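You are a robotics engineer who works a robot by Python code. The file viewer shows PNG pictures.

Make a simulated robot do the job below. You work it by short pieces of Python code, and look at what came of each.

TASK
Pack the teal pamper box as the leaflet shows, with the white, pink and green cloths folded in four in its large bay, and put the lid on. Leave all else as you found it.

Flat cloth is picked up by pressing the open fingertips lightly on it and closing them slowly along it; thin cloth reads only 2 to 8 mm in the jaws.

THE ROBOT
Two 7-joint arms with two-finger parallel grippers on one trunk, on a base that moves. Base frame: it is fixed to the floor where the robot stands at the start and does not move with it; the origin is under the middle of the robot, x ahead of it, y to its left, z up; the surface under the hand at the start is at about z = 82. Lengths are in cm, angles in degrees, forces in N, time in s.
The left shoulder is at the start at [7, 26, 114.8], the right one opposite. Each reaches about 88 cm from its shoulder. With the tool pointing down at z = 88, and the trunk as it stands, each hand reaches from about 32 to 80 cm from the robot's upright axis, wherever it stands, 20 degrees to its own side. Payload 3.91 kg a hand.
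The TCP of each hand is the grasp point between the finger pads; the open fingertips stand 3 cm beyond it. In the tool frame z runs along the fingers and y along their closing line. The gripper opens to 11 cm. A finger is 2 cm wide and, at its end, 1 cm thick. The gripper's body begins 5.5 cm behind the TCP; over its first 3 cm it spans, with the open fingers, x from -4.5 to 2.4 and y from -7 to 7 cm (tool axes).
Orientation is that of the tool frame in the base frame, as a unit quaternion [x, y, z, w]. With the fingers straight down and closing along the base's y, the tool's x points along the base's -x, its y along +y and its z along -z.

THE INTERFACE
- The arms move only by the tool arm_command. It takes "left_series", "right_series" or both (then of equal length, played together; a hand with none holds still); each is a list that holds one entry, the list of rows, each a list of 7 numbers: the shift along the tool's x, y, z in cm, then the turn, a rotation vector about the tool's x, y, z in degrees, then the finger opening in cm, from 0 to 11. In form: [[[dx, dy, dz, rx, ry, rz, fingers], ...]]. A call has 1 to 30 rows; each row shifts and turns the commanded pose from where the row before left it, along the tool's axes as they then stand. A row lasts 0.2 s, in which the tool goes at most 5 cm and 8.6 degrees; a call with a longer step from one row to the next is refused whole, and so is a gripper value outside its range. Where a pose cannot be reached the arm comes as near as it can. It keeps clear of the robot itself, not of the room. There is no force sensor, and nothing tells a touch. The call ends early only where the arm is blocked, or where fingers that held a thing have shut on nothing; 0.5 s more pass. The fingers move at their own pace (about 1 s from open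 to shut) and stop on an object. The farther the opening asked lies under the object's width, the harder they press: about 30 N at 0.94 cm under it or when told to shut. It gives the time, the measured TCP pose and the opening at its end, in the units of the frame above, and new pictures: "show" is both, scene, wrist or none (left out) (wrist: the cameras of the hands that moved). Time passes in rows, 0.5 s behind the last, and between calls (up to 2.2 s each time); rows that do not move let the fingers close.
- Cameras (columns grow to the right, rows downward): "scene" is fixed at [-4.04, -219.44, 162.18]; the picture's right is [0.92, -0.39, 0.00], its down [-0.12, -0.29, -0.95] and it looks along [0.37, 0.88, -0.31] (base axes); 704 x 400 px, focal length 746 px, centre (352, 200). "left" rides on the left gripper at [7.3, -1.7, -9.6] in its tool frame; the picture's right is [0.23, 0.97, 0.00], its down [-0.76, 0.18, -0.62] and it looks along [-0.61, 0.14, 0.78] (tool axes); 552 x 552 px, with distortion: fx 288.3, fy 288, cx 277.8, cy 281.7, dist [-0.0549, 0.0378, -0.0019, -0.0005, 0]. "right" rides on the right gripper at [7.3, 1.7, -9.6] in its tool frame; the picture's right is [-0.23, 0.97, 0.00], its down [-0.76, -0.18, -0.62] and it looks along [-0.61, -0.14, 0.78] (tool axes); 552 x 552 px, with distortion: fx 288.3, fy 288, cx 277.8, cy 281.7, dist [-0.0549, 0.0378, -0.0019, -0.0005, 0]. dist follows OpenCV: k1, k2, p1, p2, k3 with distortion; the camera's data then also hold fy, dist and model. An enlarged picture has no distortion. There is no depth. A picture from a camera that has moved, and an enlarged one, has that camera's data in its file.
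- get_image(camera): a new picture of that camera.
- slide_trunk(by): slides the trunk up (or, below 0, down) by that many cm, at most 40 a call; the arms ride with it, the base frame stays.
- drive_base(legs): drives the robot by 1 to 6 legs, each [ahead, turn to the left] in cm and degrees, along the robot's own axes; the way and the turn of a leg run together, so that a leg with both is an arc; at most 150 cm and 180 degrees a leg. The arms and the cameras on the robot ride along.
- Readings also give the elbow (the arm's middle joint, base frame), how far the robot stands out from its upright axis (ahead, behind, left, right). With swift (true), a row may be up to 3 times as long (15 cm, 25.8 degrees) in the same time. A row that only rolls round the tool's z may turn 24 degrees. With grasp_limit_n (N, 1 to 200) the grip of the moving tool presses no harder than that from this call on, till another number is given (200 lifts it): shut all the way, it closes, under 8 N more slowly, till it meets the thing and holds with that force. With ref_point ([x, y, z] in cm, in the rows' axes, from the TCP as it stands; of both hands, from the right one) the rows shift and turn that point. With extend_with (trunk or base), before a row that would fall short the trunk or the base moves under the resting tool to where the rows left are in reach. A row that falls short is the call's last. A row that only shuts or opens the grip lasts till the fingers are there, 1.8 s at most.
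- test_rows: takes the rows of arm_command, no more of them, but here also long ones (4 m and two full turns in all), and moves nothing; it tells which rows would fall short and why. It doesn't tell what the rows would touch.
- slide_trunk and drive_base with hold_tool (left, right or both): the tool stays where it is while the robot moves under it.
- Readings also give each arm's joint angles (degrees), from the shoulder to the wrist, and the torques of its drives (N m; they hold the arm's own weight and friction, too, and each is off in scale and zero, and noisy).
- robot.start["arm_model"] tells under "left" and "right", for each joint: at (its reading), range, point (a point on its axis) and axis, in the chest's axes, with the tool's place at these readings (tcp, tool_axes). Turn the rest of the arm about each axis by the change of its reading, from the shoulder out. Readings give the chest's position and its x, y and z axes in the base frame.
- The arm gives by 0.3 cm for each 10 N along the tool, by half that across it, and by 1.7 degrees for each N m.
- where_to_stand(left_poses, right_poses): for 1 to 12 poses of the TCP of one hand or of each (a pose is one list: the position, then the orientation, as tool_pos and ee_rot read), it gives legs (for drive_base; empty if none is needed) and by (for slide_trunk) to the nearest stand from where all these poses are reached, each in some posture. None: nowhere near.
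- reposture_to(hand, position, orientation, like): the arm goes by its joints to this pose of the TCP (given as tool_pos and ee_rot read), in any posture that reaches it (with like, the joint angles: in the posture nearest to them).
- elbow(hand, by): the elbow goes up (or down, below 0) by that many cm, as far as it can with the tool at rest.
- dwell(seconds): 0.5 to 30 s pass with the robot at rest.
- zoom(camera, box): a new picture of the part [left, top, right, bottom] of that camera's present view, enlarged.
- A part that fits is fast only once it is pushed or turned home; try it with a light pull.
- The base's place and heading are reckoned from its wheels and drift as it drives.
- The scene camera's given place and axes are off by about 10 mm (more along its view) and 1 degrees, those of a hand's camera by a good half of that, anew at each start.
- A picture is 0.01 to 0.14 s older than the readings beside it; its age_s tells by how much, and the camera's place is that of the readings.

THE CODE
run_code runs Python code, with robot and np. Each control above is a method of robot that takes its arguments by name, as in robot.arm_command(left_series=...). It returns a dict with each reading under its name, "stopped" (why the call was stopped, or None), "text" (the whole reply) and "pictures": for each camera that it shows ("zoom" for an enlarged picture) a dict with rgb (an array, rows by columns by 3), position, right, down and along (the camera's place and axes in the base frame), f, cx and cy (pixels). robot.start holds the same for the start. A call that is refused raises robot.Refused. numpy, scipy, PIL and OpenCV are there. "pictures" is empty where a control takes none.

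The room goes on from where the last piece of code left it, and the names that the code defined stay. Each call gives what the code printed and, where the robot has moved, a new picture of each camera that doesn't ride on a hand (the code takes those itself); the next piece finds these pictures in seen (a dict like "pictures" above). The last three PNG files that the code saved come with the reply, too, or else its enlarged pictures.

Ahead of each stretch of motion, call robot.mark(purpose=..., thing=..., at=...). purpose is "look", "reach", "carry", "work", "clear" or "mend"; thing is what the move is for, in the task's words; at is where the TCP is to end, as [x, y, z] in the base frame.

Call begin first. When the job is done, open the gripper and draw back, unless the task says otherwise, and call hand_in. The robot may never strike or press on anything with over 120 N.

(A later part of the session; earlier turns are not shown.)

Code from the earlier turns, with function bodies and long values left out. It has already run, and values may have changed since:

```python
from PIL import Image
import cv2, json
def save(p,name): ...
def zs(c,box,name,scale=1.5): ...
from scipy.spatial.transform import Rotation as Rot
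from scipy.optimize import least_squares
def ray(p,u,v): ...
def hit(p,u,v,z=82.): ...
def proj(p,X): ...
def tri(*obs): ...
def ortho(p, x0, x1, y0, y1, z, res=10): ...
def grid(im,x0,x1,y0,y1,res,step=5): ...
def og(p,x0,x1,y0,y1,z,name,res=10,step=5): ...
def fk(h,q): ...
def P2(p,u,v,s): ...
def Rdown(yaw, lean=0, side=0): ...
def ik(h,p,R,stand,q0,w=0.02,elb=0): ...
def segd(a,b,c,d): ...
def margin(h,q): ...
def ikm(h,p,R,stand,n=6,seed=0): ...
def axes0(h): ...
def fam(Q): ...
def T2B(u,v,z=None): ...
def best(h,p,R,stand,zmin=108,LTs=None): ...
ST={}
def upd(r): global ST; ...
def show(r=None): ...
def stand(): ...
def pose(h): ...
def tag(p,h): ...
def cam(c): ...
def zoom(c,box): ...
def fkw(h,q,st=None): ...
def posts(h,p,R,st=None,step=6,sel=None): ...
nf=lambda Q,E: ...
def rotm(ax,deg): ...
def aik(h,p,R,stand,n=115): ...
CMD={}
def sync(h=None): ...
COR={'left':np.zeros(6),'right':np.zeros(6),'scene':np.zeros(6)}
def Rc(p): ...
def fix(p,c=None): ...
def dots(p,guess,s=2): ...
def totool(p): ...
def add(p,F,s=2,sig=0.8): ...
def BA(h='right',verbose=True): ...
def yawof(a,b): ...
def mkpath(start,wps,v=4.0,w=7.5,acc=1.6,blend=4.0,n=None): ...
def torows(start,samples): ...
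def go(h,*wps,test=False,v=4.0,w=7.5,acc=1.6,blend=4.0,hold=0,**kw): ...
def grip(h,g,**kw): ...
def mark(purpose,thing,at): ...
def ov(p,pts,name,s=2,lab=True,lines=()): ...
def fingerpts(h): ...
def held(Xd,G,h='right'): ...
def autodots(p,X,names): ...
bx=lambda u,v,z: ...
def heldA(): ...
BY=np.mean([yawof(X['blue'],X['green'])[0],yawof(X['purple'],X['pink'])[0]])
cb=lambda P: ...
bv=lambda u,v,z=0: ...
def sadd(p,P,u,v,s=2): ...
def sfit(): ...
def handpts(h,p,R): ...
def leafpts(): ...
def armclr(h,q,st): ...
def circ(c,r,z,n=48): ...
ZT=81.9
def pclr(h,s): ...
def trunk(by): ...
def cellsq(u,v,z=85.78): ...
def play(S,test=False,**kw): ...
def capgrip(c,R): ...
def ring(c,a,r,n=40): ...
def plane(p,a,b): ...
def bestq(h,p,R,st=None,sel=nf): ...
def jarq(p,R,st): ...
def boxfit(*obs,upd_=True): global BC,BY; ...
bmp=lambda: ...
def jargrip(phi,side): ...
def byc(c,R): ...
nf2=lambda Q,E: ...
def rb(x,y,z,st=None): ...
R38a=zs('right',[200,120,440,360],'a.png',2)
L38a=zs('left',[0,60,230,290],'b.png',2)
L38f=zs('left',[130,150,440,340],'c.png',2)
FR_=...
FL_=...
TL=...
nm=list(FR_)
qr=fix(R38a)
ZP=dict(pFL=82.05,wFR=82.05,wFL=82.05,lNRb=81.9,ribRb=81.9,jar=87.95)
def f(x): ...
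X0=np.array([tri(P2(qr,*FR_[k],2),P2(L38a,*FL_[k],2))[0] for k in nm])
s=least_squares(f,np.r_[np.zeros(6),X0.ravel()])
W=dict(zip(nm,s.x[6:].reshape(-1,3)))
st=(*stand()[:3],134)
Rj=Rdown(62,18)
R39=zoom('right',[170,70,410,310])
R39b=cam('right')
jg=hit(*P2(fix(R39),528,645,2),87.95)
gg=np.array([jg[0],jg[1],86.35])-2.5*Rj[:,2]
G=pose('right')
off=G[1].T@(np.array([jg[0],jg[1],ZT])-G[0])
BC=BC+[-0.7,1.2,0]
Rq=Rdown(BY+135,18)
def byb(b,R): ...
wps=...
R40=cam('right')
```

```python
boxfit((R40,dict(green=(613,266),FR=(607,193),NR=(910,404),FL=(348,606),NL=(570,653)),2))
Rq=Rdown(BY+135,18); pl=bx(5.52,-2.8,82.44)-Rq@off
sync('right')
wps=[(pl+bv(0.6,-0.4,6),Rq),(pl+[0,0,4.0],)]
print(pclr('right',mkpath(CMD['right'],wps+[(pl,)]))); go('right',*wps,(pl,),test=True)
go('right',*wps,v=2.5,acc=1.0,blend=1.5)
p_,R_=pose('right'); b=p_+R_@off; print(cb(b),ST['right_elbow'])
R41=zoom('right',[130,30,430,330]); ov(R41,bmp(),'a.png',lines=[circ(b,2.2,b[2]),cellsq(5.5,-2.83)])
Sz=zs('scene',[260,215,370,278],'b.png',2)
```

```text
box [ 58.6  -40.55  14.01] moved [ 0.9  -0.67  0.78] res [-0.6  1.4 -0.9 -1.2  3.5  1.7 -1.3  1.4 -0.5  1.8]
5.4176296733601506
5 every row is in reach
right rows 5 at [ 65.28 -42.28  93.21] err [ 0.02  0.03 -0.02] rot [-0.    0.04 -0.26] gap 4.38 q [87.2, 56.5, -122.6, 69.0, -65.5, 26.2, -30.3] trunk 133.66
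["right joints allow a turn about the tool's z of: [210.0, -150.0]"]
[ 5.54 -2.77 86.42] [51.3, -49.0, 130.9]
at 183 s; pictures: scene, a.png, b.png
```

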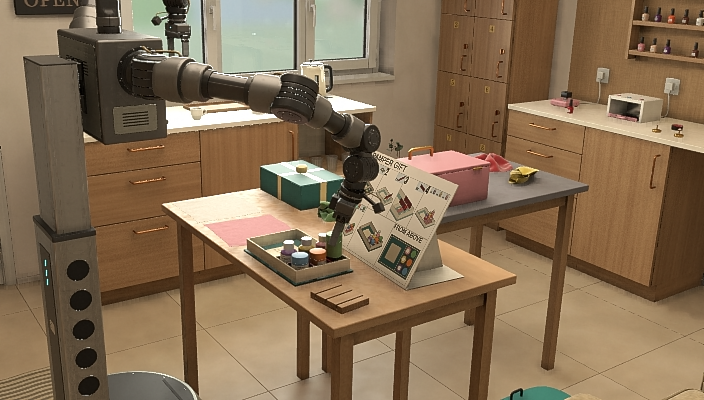

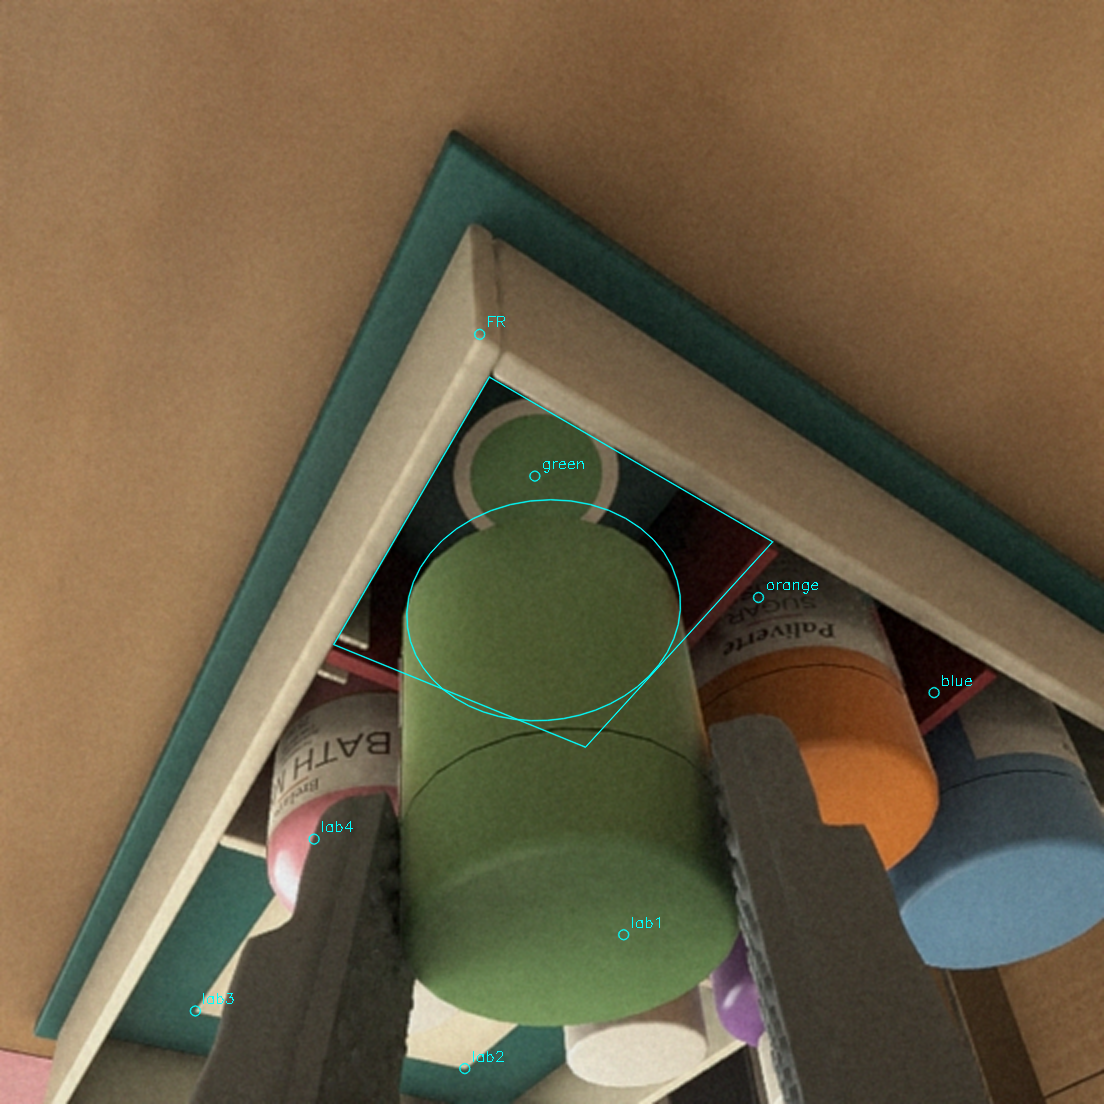

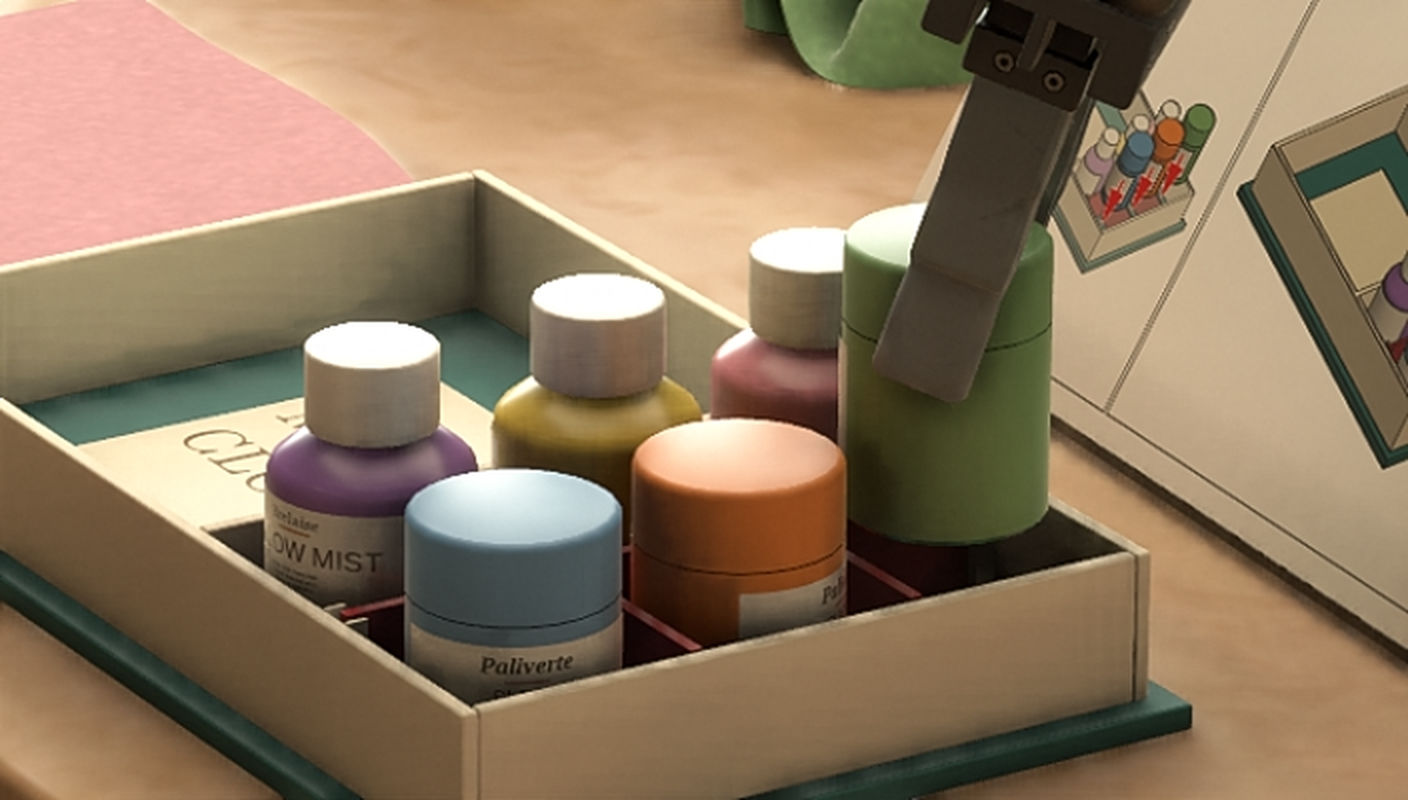

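```python
sync('right'); p=CMD['right'][0]+bv(0.14,-0.18); p[2]=pl[2]-0.03
go('right',(p+[0,0,3.4],Rq),(p,),v=1.6,blend=0.4)
mark('clear','green jar',p+[0,0,8])
grip('right',5.2); sync('right')
print({k:cb(v).round(1) for k,v in W.items()})
for z in (99,85,92):
  for u in (-6,8):
    print(z,u,bestq('right',bx(u,53,z),Rdown(BY+90),None,nf2),bestq('left',bx(u,71,z),Rdown(BY-90),None,nf2))
b=bestq('left',bx(-5,71,101),Rdown(BY-90),None,nf2); qLt=b[1]; q0=np.array(ST['left_joint angles'])
for s in np.linspace(0,1,9):
    a,B,pts=fkw('left',q0+(qLt-q0)*s); print(a,B[:,2],pts[3])
```

```text
right rows 4 at [ 65.44 -42.49  89.36] err [-0.02 -0.07  0.16] rot [-0.03  0.03  0.33] gap 4.38 q [81.4, 53.4, -122.8, 63.0, -61.3, 27.7, -32.0] trunk 133.67
["right joints allow a turn about the tool's z of: [220.0, -150.0]"]
right rows 1 at [ 65.41 -42.43  89.24] err [-0.05 -0.01  0.04] rot [-0.03  0.03  0.33] gap 5.17 q [81.3, 53.5, -122.7, 63.2, -61.2, 27.5, -31.8] trunk 133.66
["right joints allow a turn about the tool's z of: [220.0, -150.0]"]
{'pFL': array([13. , 47.8, 82. ]), 'wFR': array([12.3, 51.4, 82. ]), 'wFL': array([12.3, 74.2, 82.1]), 'lNRb': array([23.8, 45.7, 81.9]), 'ribR': array([23.7, 58.9, 90.8]), 'ribL': array([23.7, 61.4, 90.7]), 'ribRb': array([23.7, 59. , 82.1]), 'jar': array([17.8, 58.3, 87.8]), 'lFLt': array([41.7, 74.6, 90.6])}
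99 -6 (12, array([  93.,  -10., -111.,  111.,  -69.,   -5.,  121.]), array([ 54.,  -7., 134.])) (4, array([ 108.,   18., -143.,  136.,  -43.,  -18.,  101.]), array([ 39.,  43., 143.]))
99 8 (16, array([  93.,   -7., -112.,   83.,  -68.,    5.,   92.]), array([ 55.,  -9., 134.])) (22, array([ 100.,   25., -125.,  107.,  -58.,    0.,   78.]), array([ 38.,  47., 138.]))
85 -6 (14, array([  71.,   -9., -115.,   92.,  -69.,  -20.,  103.]), array([ 52.,  -9., 120.])) (24, array([  74.,   29., -121.,  117.,  -60.,  -30.,   82.]), array([ 35.,  48., 122.]))
85 8 (14, array([  71.,   -9., -108.,   63.,  -68.,  -10.,   73.]), array([ 52.,  -9., 121.])) (26, array([  79.,   23., -121.,   90.,  -55.,  -10.,   65.]), array([ 38.,  45., 125.]))
92 -6 (12, array([  82.,  -10., -115.,  103.,  -69.,  -12.,  114.]), array([ 54.,  -7., 128.])) (16, array([  88.,   26., -128.,  128.,  -59.,  -24.,   94.]), array([ 37.,  47., 130.]))
92 8 (15, array([  82.,   -7., -111.,   75.,  -68.,   -2.,   85.]), array([ 54.,  -9., 127.])) (22, array([  87.,   26., -118.,   99.,  -61.,   -8.,   71.]), array([ 38.,  47., 130.]))
[ 37.46  49.76 130.46] [-0.  0. -1.] [ 12.46  50.7  160.3 ]
[ 30.66  56.2  126.2 ] [ 0.09 -0.07 -0.99] [  3.71  55.17 155.17]
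[ 26.81  56.9  118.47] [ 0.15 -0.19 -0.97] [ -1.31  58.53 147.05]
[ 27.09  52.56 110.39] [ 0.18 -0.33 -0.93] [ -1.53  60.74 137.99]
[ 30.06  44.87 104.55] [ 0.14 -0.45 -0.88] [  2.94  61.65 130.26]
[ 33.23  36.19 101.61] [ 0.06 -0.5  -0.86] [ 10.91  61.08 125.75]
[ 35.    29.11 100.59] [-0.03 -0.45 -0.89] [ 20.42  58.84 125.47]
[ 35.63  25.83 100.33] [-0.06 -0.27 -0.96] [ 29.37  54.82 129.36]
[ 36.65  27.42 101.06] [-0.  0. -1.] [ 35.96  49.04 136.45]
at 185 s; pictures: scene
```

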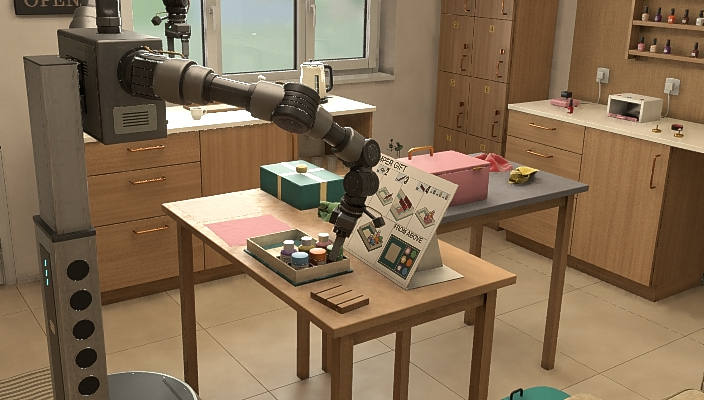

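```python
show()
p=zs('scene',[160,150,370,280],'s1.png',1)
```

```text
t 184.9; stopped None; left_tool_pos [37.51, 49.74, 130.48]; left_finger_gap 11.0; left_joint angles [-18.4, 138.1, 24.0, 112.3, -67.5, 40.0, 138.9]; right_tool_pos [65.41, -42.43, 89.24]; right_finger_gap 5.17; right_joint angles [81.3, 53.5, -122.7, 63.2, -61.2, 27.5, -31.8]; right_elbow [52.1, -47.5, 128.3]; robot x, y, heading [7.63, -2.84, 15.3]; chest position [7.6, -2.83, 133.66]; 
at 185 s; pictures: s1.png
```

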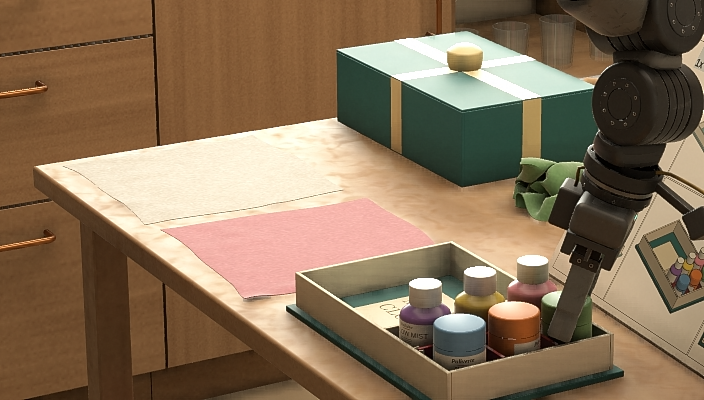

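```python
pl=cam('left'); pr=cam('right'); ps=cam('scene')
Image.fromarray(pl['rgb']).resize((1104,1104),Image.LANCZOS).save('l.png')
Image.fromarray(pr['rgb']).resize((1104,1104),Image.LANCZOS).save('r.png')
Image.fromarray(ps['rgb']).resize((1408,800),Image.LANCZOS).save('s.png')
import os; print([f for f in os.listdir('.') if f.endswith('png')])
```

```text
['r.png', 'leaf.png', 'a.png', 'R0.png', 'c.png', 's.png', 's1.png', 'l.png', 'L0.png', 'b.png']
at 185 s; pictures: l.png, r.png, s.png
```

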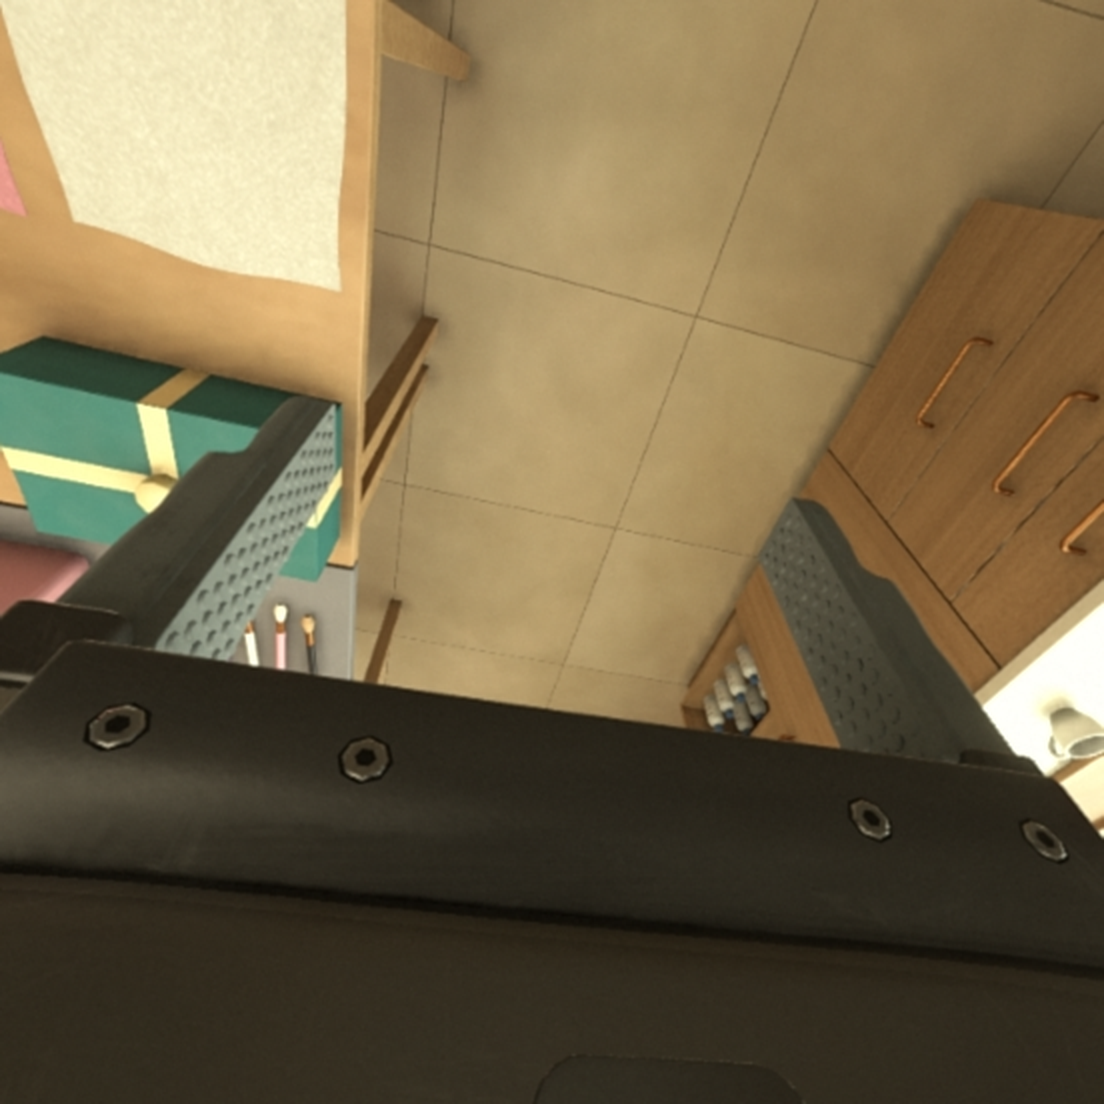

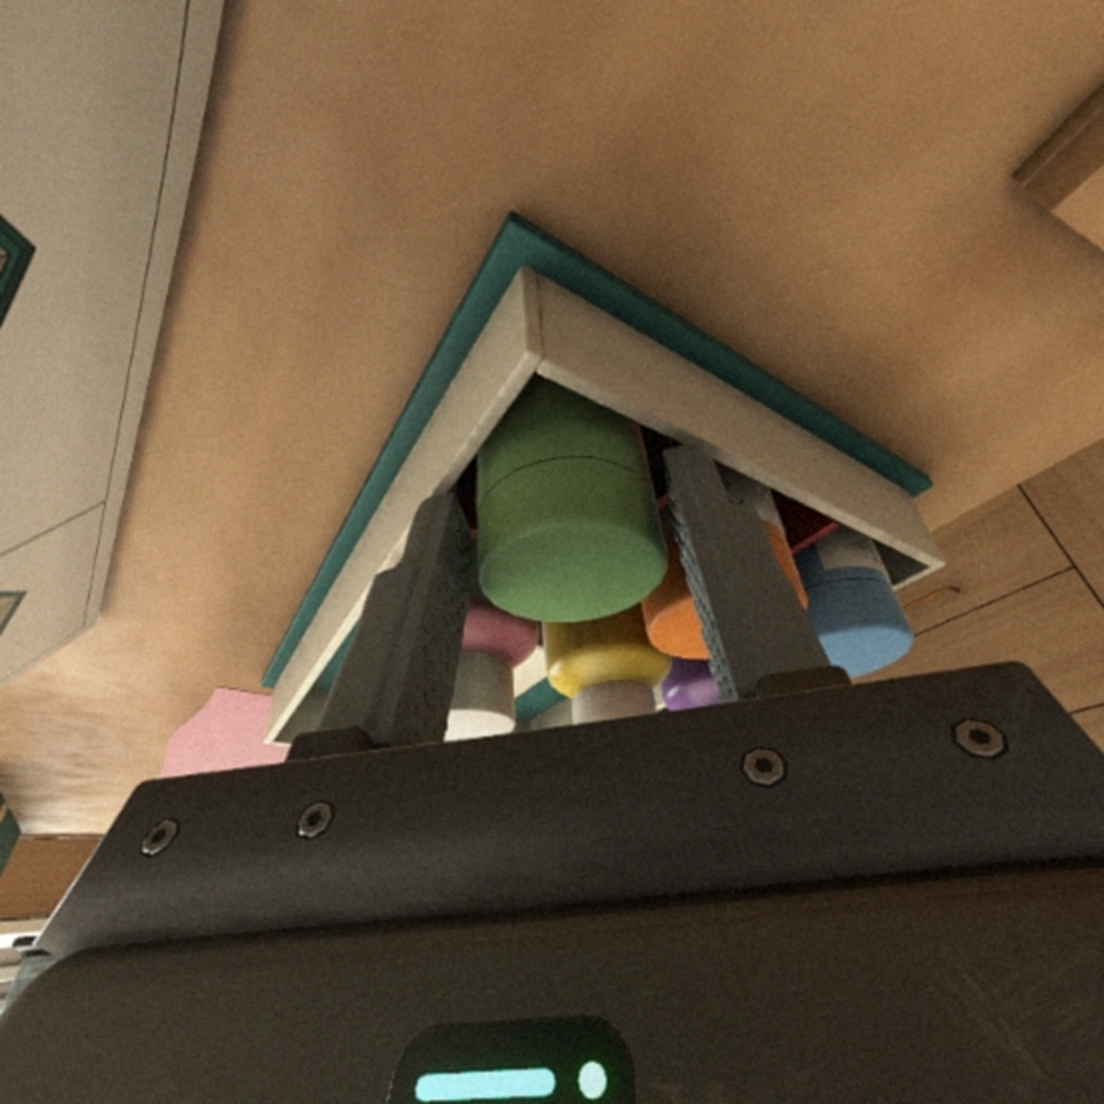

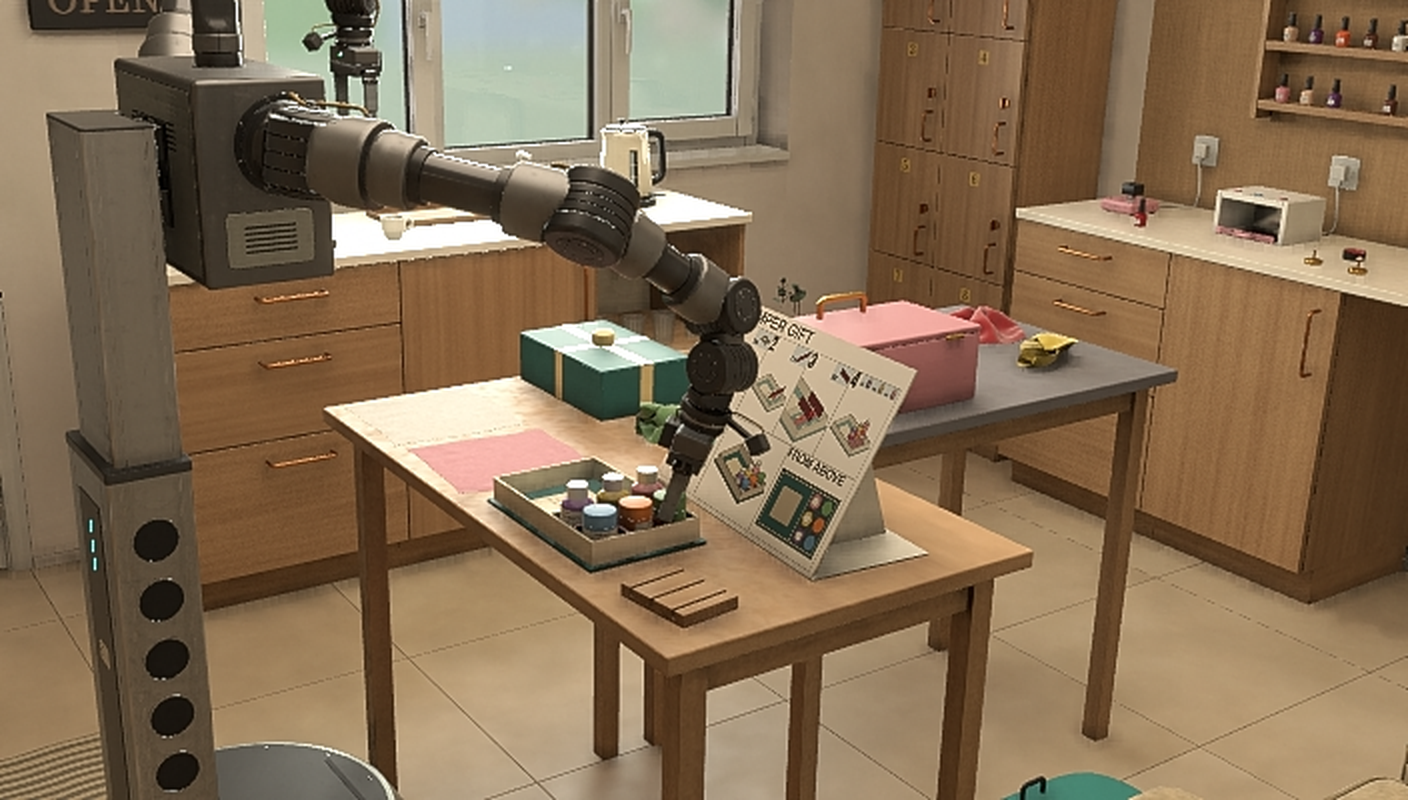

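View leaf.png

```text
The path leaf.png is not an absolute path, it should start with `/`. Maybe you meant /leaf.png?
```

```python
print(os.getcwd())
print(W)
im=Image.open('leaf.png'); im.save('a.png')
```

```text
/workdir/runs/start0
{'pFL': array([59.68,  8.95, 82.01]), 'wFR': array([58.12, 12.31, 82.02]), 'wFL': array([52.59, 34.45, 82.08]), 'lNRb': array([70.63,  9.56, 81.91]), 'ribR': array([67.34, 22.36, 90.76]), 'ribL': array([66.74, 24.72, 90.72]), 'ribRb': array([67.3 , 22.39, 82.11]), 'jar': array([61.77, 20.38, 87.82]), 'lFLt': array([80.95, 41.95, 90.6 ])}
at 185 s; pictures: a.png
```

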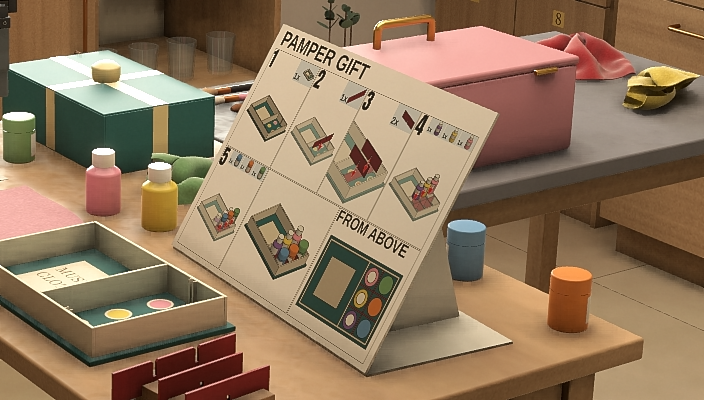

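```python
def obv(p,u0,u1,v0,v1,z,name=None,res=25,step=2,marks=(),g=True):
    q=fix(p); us=np.arange(u1,u0,-1/res); vs=np.arange(v1,v0,-1/res); V,U=np.meshgrid(vs,us)
    c,s=np.cos(np.radians(BY)),np.sin(np.radians(BY))
    P=np.stack([BC[0]+c*U.ravel()-s*V.ravel(),BC[1]+s*U.ravel()+c*V.ravel(),np.full(U.size,z)],1)
    uv=proj(q,P).astype(np.float32); bad=((P-q['position'])@q['along'])/np.linalg.norm(P-q['position'],axis=1)<0.5; uv[bad]=-10
    im=cv2.remap(p['rgb'],uv[:,0].reshape(U.shape),uv[:,1].reshape(U.shape),cv2.INTER_CUBIC)
    if g:
        o=im.copy()
        for x in np.arange(np.ceil(u0/step)*step,u1,step):
            r=int(round((u1-x)*res)); cv2.line(o,(0,r),(im.shape[1],r),(0,0,255),1)
        for y in np.arange(np.ceil(v0/step)*step,v1,step):
            c_=int(round((v1-y)*res)); cv2.line(o,(c_,0),(c_,im.shape[0]),(0,0,255),1)
        im=cv2.addWeighted(o,.2,im,.8,0)
        for x in np.arange(np.ceil(u0/step)*step,u1,step): cv2.putText(im,'%g'%x,(2,int(round((u1-x)*res))+4),0,.45,(0,0,255),1,cv2.LINE_AA)
        for y in np.arange(np.ceil(v0/step)*step,v1,step): cv2.putText(im,'%g'%y,(int(round((v1-y)*res))-8,12),0,.45,(0,0,255),1,cv2.LINE_AA)
    for m in marks: cv2.circle(im,(int(round((v1-m[1])*res)),int(round((u1-m[0])*res))),4,(255,0,0),1,cv2.LINE_AA)
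    if name: Image.fromarray(im).save(name)
    return im
z=zoom('left',[0,0,200,200]); obv(z,-10,16,46,78,82.05,'a.png',30)
z2=zoom('scene',[160,195,280,263]); Image.fromarray(z2['rgb']).resize((1408,800),Image.LANCZOS).save('b.png')
nfl=lambda Q,E:(Q[:,1]<90)&(Q[:,2]<0)&(E[:,2]>100)
st=stand()
for cz in (128,133.66,140):
  s_=(st[0],st[1],st[2],cz); print('trunk',cz)
  for nm,h,v,yaw in (('wR','right',53.5,90),('wL','left',72,-90),('pR','right',28,90),('pL','left',45.5,-90)):
    out=[]
    for u,z_,t in ((-6,85,0),(2,92,0),(10,86,0),(10,86,-25),(10,86,-40),(-7,86,25),(-7,86,40)):
        R=Rot.from_rotvec(-np.radians(t)*bv(0,1,0)).as_matrix()@Rdown(BY+yaw)
        b=bestq(h,bx(u,v,z_),R,s_); out.append(b[0] if b else None)
    out2=[]
    for u,z_,t in ((-8,85,0),(-8,85,30),(-8,85,45),(2,92,0),(12,86,0),(12,86,-25),(12,86,-40)):
        b=bestq(h,bx(u,v,z_),Rdown(BY,t),s_); out2.append(b[0] if b else None)
    print(nm,out,out2)
```

```text
trunk 128
wR [12, 14, 14, 0, None, 1, 3] [11, 4, 2, 10, 9, None, None]
wL [11, 18, 24, 17, None, 6, 6] [None, 6, 8, 0, 19, 15, None]
pR [15, 22, 24, 17, None, 5, 5] [1, 5, 7, None, 17, 16, None]
pL [11, 13, 12, None, None, 2, 5] [10, 5, 4, 8, 11, None, None]
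trunk 133.66
wR [13, 14, 13, 2, None, 13, 12] [10, 14, 10, 8, 11, 1, None]
wL [23, 23, 27, 16, 2, 15, 16] [0, 16, 19, 5, 23, 14, 5]
pR [22, 22, 26, 18, 0, 15, 16] [None, 16, 18, 2, 21, 15, 3]
pL [12, 13, 11, 0, None, 14, 13] [9, 15, 11, 5, 9, None, None]
trunk 140
wR [16, 15, 11, None, None, 24, 21] [17, 25, 19, 8, 9, None, None]
wL [29, 25, 30, 14, 11, 26, 29] [16, 28, 32, 14, 29, 15, None]
pR [27, 25, 29, 17, 10, 26, 29] [16, 28, 32, 11, 28, 15, None]
pL [16, 14, 9, None, None, 25, 22] [17, 26, 20, 9, 8, None, None]
at 185 s; pictures: a.png, b.png
```

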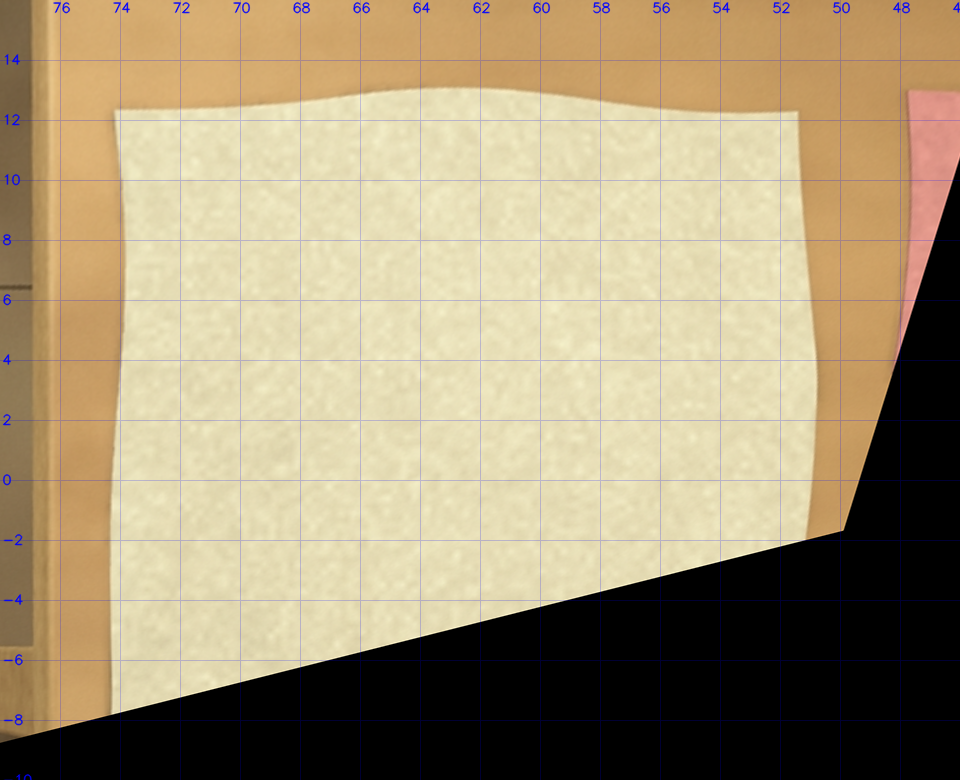

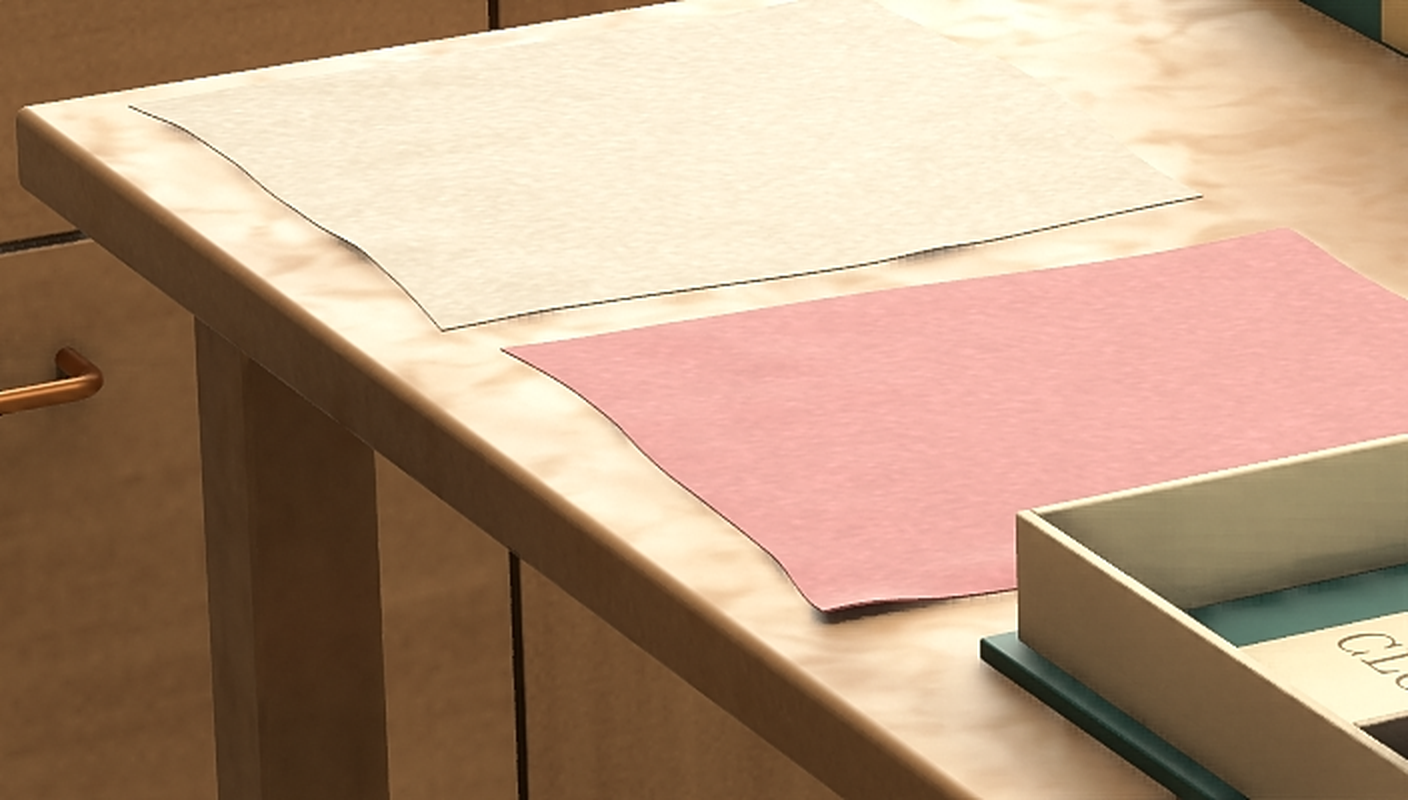

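```python
sync('right'); p0,R0=pose('right')
RR=Rdown(BY+90); RL=Rdown(BY-90)
wps=[(p0+[0,0,8.5],None,None),(bx(5,20,99),Rdown(BY+105,5),4.5),(bx(9.9,53.6,95),RR,3.6)]
s=mkpath(CMD['right'],wps,4,7.5,1.6,3.0); print(len(s),pclr('right',s),min(x[0][2] for x in s[6:]))
print([cb(x[0]).round(1).tolist() for x in s[:8]])
go('right',*wps,test=True,blend=3)
b=bestq('left',bx(9.9,72,95),RL); print(b, bestq('left',bx(9.9,72,85),RL),bestq('right',bx(9.9,53.6,95),RR))
q0=np.array(ST['left_joint angles']); 
for t in np.linspace(0,1,11):
    p,R,pts=fkw('left',q0+(b[1]-q0)*t); H=np.array([cb(x) for x in handpts('left',p,R)])
    print(round(t,1),cb(p).round(0),'minv',H[:,1].min().round(),'minz',H[:,2].min().round(),'elbow',cb(pts[3]).round())
```

```text
19 5.728346256718708 95.0
[[6.2, -3.5, 90.2], [6.2, -3.5, 92.7], [6.1, -3.2, 96.4], [6.0, -0.6, 97.9], [5.8, 3.3, 98.1], [5.6, 7.3, 98.3], [5.4, 11.2, 98.5], [5.2, 15.2, 98.7]]
19 every row is in reach
(24, array([  93.,   25., -123.,   99.,  -58.,   -2.,   71.]), array([ 38.,  47., 134.])) (26, array([  79.,   23., -121.,   86.,  -55.,   -8.,   62.]), array([ 38.,  45., 125.])) (14, array([  86.,   -9., -112.,   73.,  -69.,    2.,   84.]), array([ 54.,  -8., 130.]))
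0.0 [  1.  93. 130.] minv 86.0 minz 136.0 elbow [-23. 100. 160.]
0.1 [ -1. 100. 128.] minv 94.0 minz 132.0 elbow [-29. 105. 156.]
0.2 [ -4. 105. 122.] minv 99.0 minz 126.0 elbow [-33. 109. 150.]
0.3 [ -5. 105. 115.] minv 100.0 minz 117.0 elbow [-34. 112. 142.]
0.4 [ -4. 101. 107.] minv 97.0 minz 108.0 elbow [-33. 113. 135.]
0.5 [ -2.  95. 101.] minv 92.0 minz 102.0 elbow [-28. 112. 129.]
0.6 [ 0. 87. 97.] minv 84.0 minz 97.0 elbow [-22. 110. 124.]
0.7 [ 2. 79. 95.] minv 76.0 minz 95.0 elbow [-15. 106. 123.]
0.8 [ 4. 74. 93.] minv 69.0 minz 95.0 elbow [ -8. 102. 124.]
0.9 [ 6. 71. 93.] minv 66.0 minz 97.0 elbow [ -3.  96. 128.]
1.0 [10. 72. 95.] minv 67.0 minz 100.0 elbow [  1.  90. 134.]
at 185 s; pictures: scene
```

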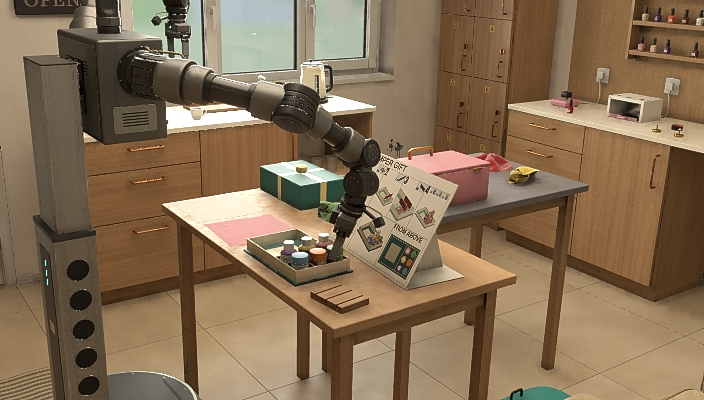

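```python
mark('reach','white cloth',bx(9.9,53.6,95))
go('right',*wps,blend=3)
def quat(R): return [float(x) for x in Rot.from_matrix(R).as_quat()]
mark('reach','white cloth',bx(9.9,72,96))
r=upd(robot.reposture_to(hand='left',position=[float(x) for x in bx(9.9,72,96)],orientation=quat(RL),like=[float(x) for x in b[1]])); print(r['text'])
sync()
pl=cam('left'); pr=cam('right')
a=obv(pl,-14,18,44,80,82.05,None,20); b_=obv(pr,-14,18,44,80,82.05,None,20)
Image.fromarray(np.hstack([a,b_])).save('a.png')
Image.fromarray(np.hstack([pl['rgb'],pr['rgb']])).save('b.png')
```

```text
right rows 19 at [55.3  13.91 94.93] err [ 0.07  0.06 -0.07] rot [-0.14 -0.18  0.12] gap 3.68 q [83.9, -8.2, -107.3, 71.3, -72.7, -0.7, 81.5] trunk 133.51
["right joints allow a turn about the tool's z of: [90.0, -280.0]"]
t: 193.9
left_tool_pos: [50.76, 31.76, 95.99]
left_ee_rot: [0.614, 0.789, -0.001, 0.003]
left_finger_gap: 11.0
left_joint angles: [93.5, 26.8, -119.9, 100.1, -61.2, -1.7, 70.9]
left_joint torques: [23.22, -0.46, 6.78, 0.05, -0.05, 0.1, 0.09]
left_elbow: [37.4, 47.5, 133.9]
right_tool_pos: [55.34, 13.91, 94.94]
right_ee_rot: [0.789, -0.615, 0.002, -0.001]
right_finger_gap: 3.68
right_joint angles: [84.1, -8.1, -107.1, 71.5, -72.8, -0.6, 81.6]
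right_joint torques: [22.17, -2.32, 7.08, -0.34, 0.09, -0.05, 0.16]
right_elbow: [54.5, -8.4, 128.6]
trunk travel left (down, up): [-84.6, 9.4]
robot x, y, heading: [7.63, -2.84, 15.3]
stands out: [58.0, 28.0, 48.0, 32.0]
chest position: [7.59, -2.79, 133.32]
chest axes: [[0.9645, 0.264, -0.0001], [-0.264, 0.9645, -0.0002], [0.0001, 0.0002, 1.0]]
at 194 s; pictures: scene, a.png, b.png
```

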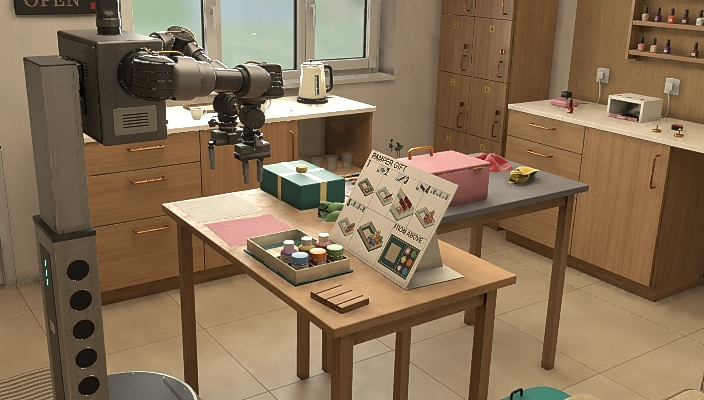

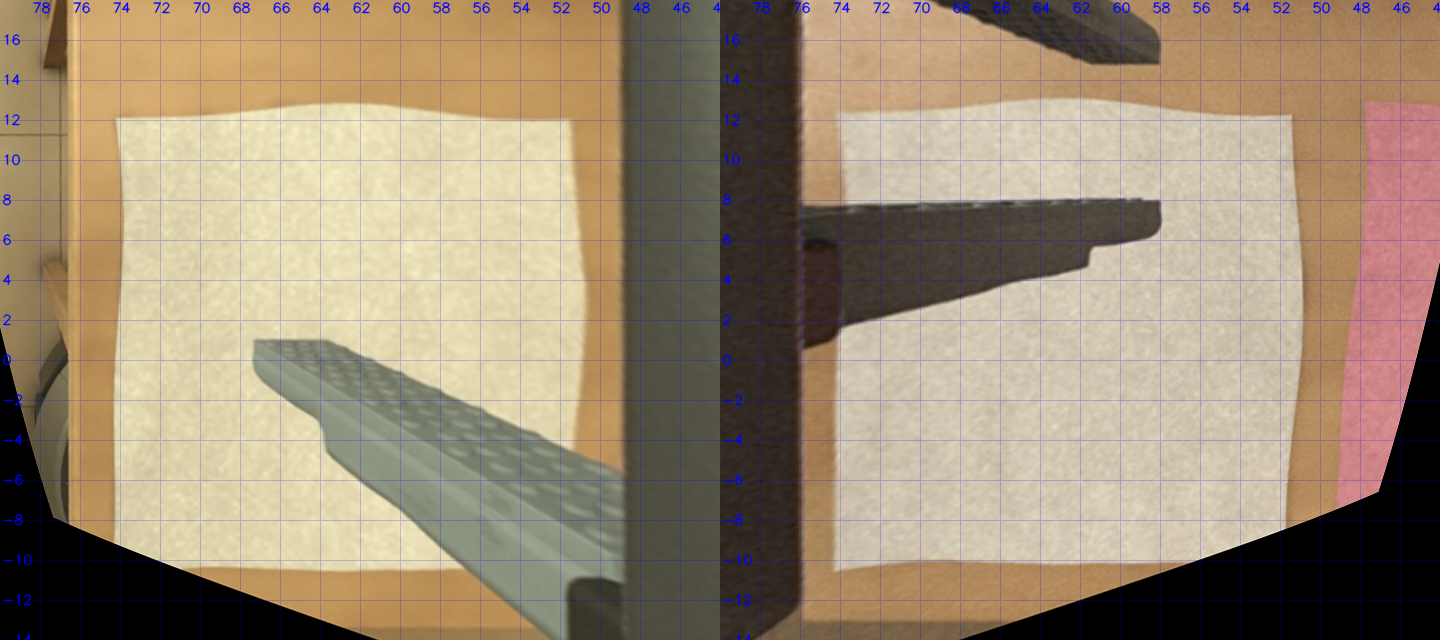

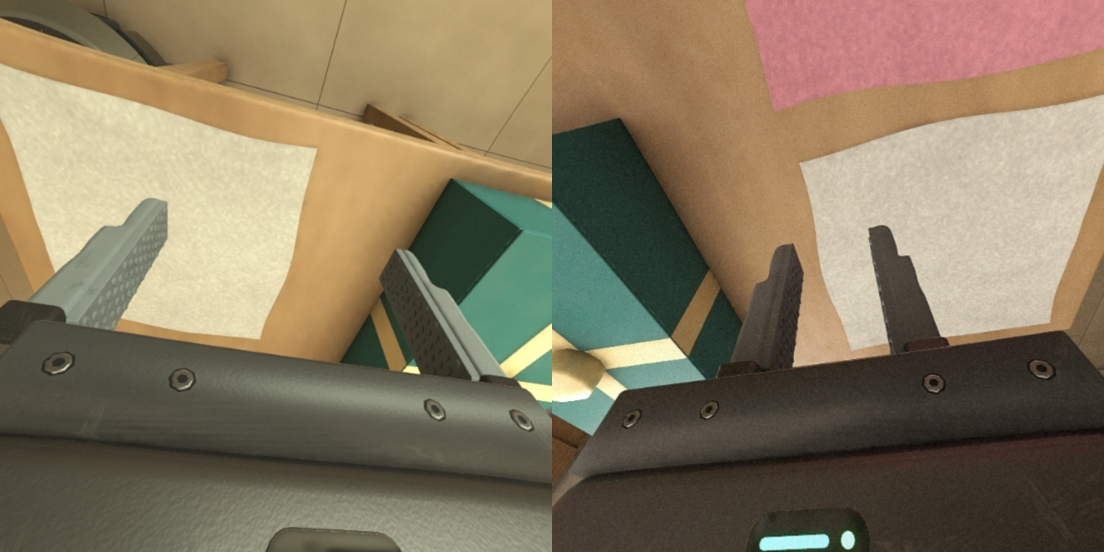

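```python
def two(wl,wr,test=False,v=4.0,w=7.5,acc=1.6,blend=4.0,n=None,hold=0,**kw):
    N=n or max(len(mkpath(CMD['left'],wl,v,w,acc,blend)),len(mkpath(CMD['right'],wr,v,w,acc,blend)))
    sl=mkpath(CMD['left'],wl,v,w,acc,blend,N); sr=mkpath(CMD['right'],wr,v,w,acc,blend,N)
    return play({'left':sl+[sl[-1]]*hold,'right':sr+[sr[-1]]*hold},test,**kw)
def both(name='b.png',s=1.5,crop=(0,0,552,400)):
    global pl,pr
    pl=cam('left'); pr=cam('right'); x0,y0,x1,y1=crop
    im=np.hstack([pl['rgb'][y0:y1,x0:x1],pr['rgb'][y0:y1,x0:x1]]); Image.fromarray(cv2.resize(im,None,fx=s,fy=s,interpolation=cv2.INTER_CUBIC)).save(name)
def force(h):
    q=np.array(ST[h+'_joint angles']); return np.array(ST[h+'_joint torques'])
CMD['left'][2]=11.
gL=bx(9.65,72.0,84.8); gR=bx(9.75,53.6,84.8)
mark('reach','white cloth',gR)
sl=mkpath(CMD['left'],[(gL+[0,0,3],RL,3.6),(gL+[0,0,.8],RL,3.6)],2.0,7.5,1.2,2,8); sr=mkpath(CMD['right'],[(gR+[0,0,3],RR,3.6),(gR+[0,0,.8],RR,3.6)],2.0,7.5,1.2,2,8)
sl=[(p,R,3.6) for p,R,g in sl]
for dz in (.45,.2,0): sl.append((gL+[0,0,dz],RL,3.6)); sr.append((gR+[0,0,dz],RR,3.6))
play({'left':list(sl),'right':list(sr)},True)
play({'left':sl,'right':sr})
print(force('left'),force('right'))
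both()
```

```text
11 every row is in reach
left rows 11 at [50.49 31.64 85.13] err [-0.04  0.    0.33] rot [ 0.25 -0.05 -0.04] gap 3.59 q [80.7, 22.7, -123.5, 86.9, -52.7, -6.8, 63.2] trunk 133.64
right rows 11 at [55.03 13.83 85.13] err [-0.05  0.02  0.33] rot [-0.07 -0.09 -0.37] gap 3.68 q [73.3, -11.7, -113.6, 57.1, -64.6, -3.4, 73.2] trunk 133.64
["left joints allow a turn about the tool's z of: [240.0, -120.0]", "right joints allow a turn about the tool's z of: [120.0, -270.0]"]
[19.5   0.4   4.41  0.53 -0.18  0.32  0.06] [16.81 -4.4   4.55  0.15  0.39  0.06  0.13]
at 196 s; pictures: scene, b.png
```

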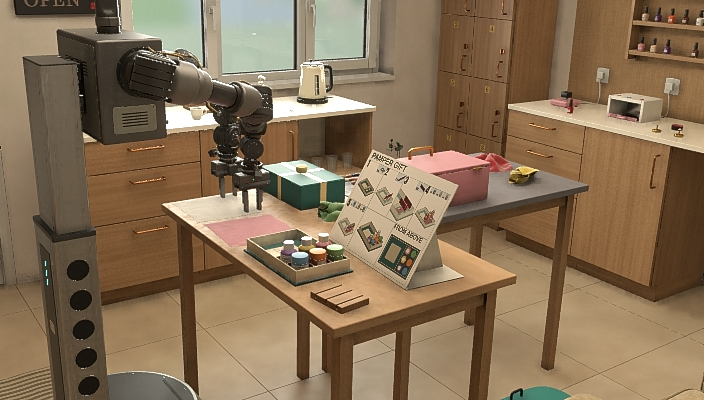

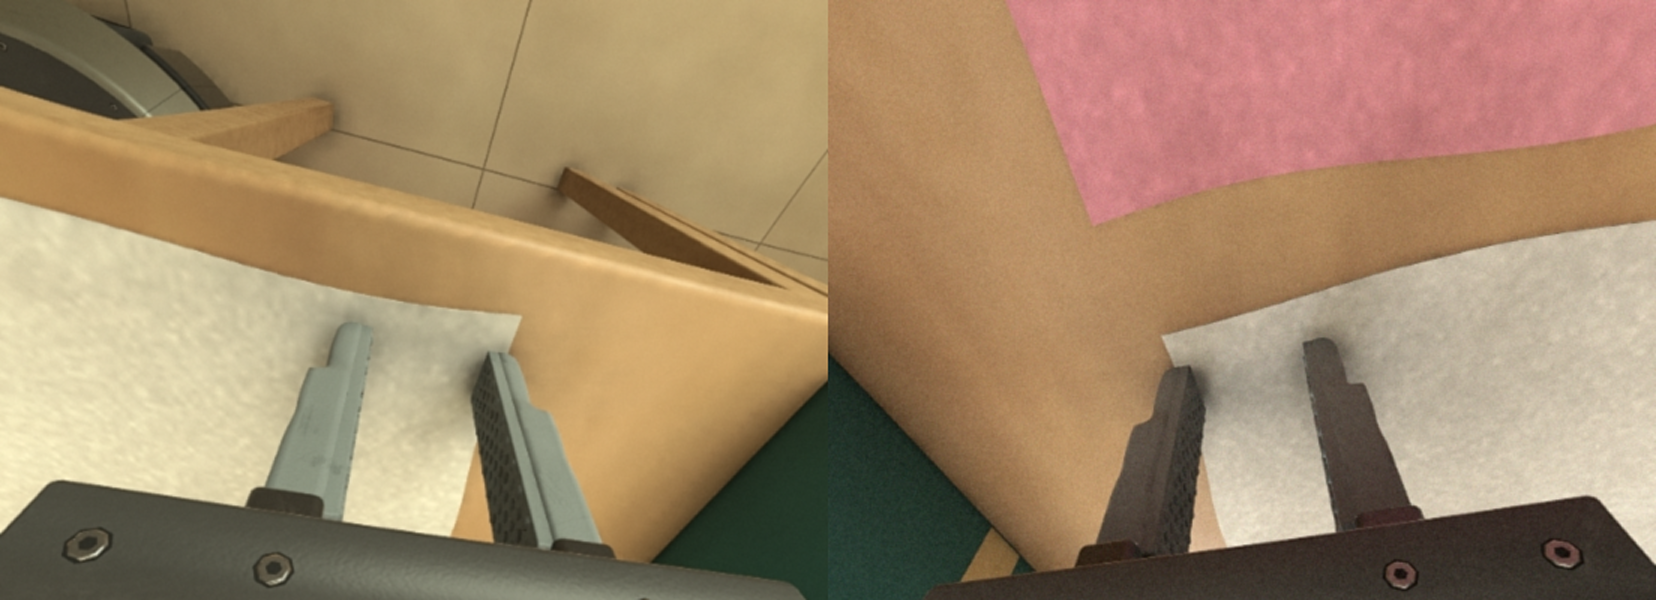

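```python
mark('work','white cloth',gR)
gs=[3.15,2.7,2.25,1.8,1.35,0.9,0.45,0.0,0.0]
play({'left':[(gL+[0,0,.1],RL,g) for g in gs],'right':[(gR+[0,0,.1],RR,g) for g in gs]})
both()
zs('scene',[160,175,300,255],'a.png',1.5)
```

```text
left rows 9 at [50.47 31.58 85.13] err [-0.06 -0.06  0.23] rot [ 0.34 -0.12 -0.04] gap 0.2 q [80.7, 22.7, -123.4, 87.0, -52.9, -7.0, 63.4] trunk 133.61
right rows 9 at [55.   13.86 85.14] err [-0.08  0.05  0.24] rot [-0.09  0.07 -0.11] gap 0.21 q [73.3, -11.8, -113.6, 56.9, -64.7, -3.0, 72.8] trunk 133.61
["left joints allow a turn about the tool's z of: [240.0, -120.0]", "right joints allow a turn about the tool's z of: [120.0, -270.0]"]
at 200 s; pictures: scene, b.png, a.png
```

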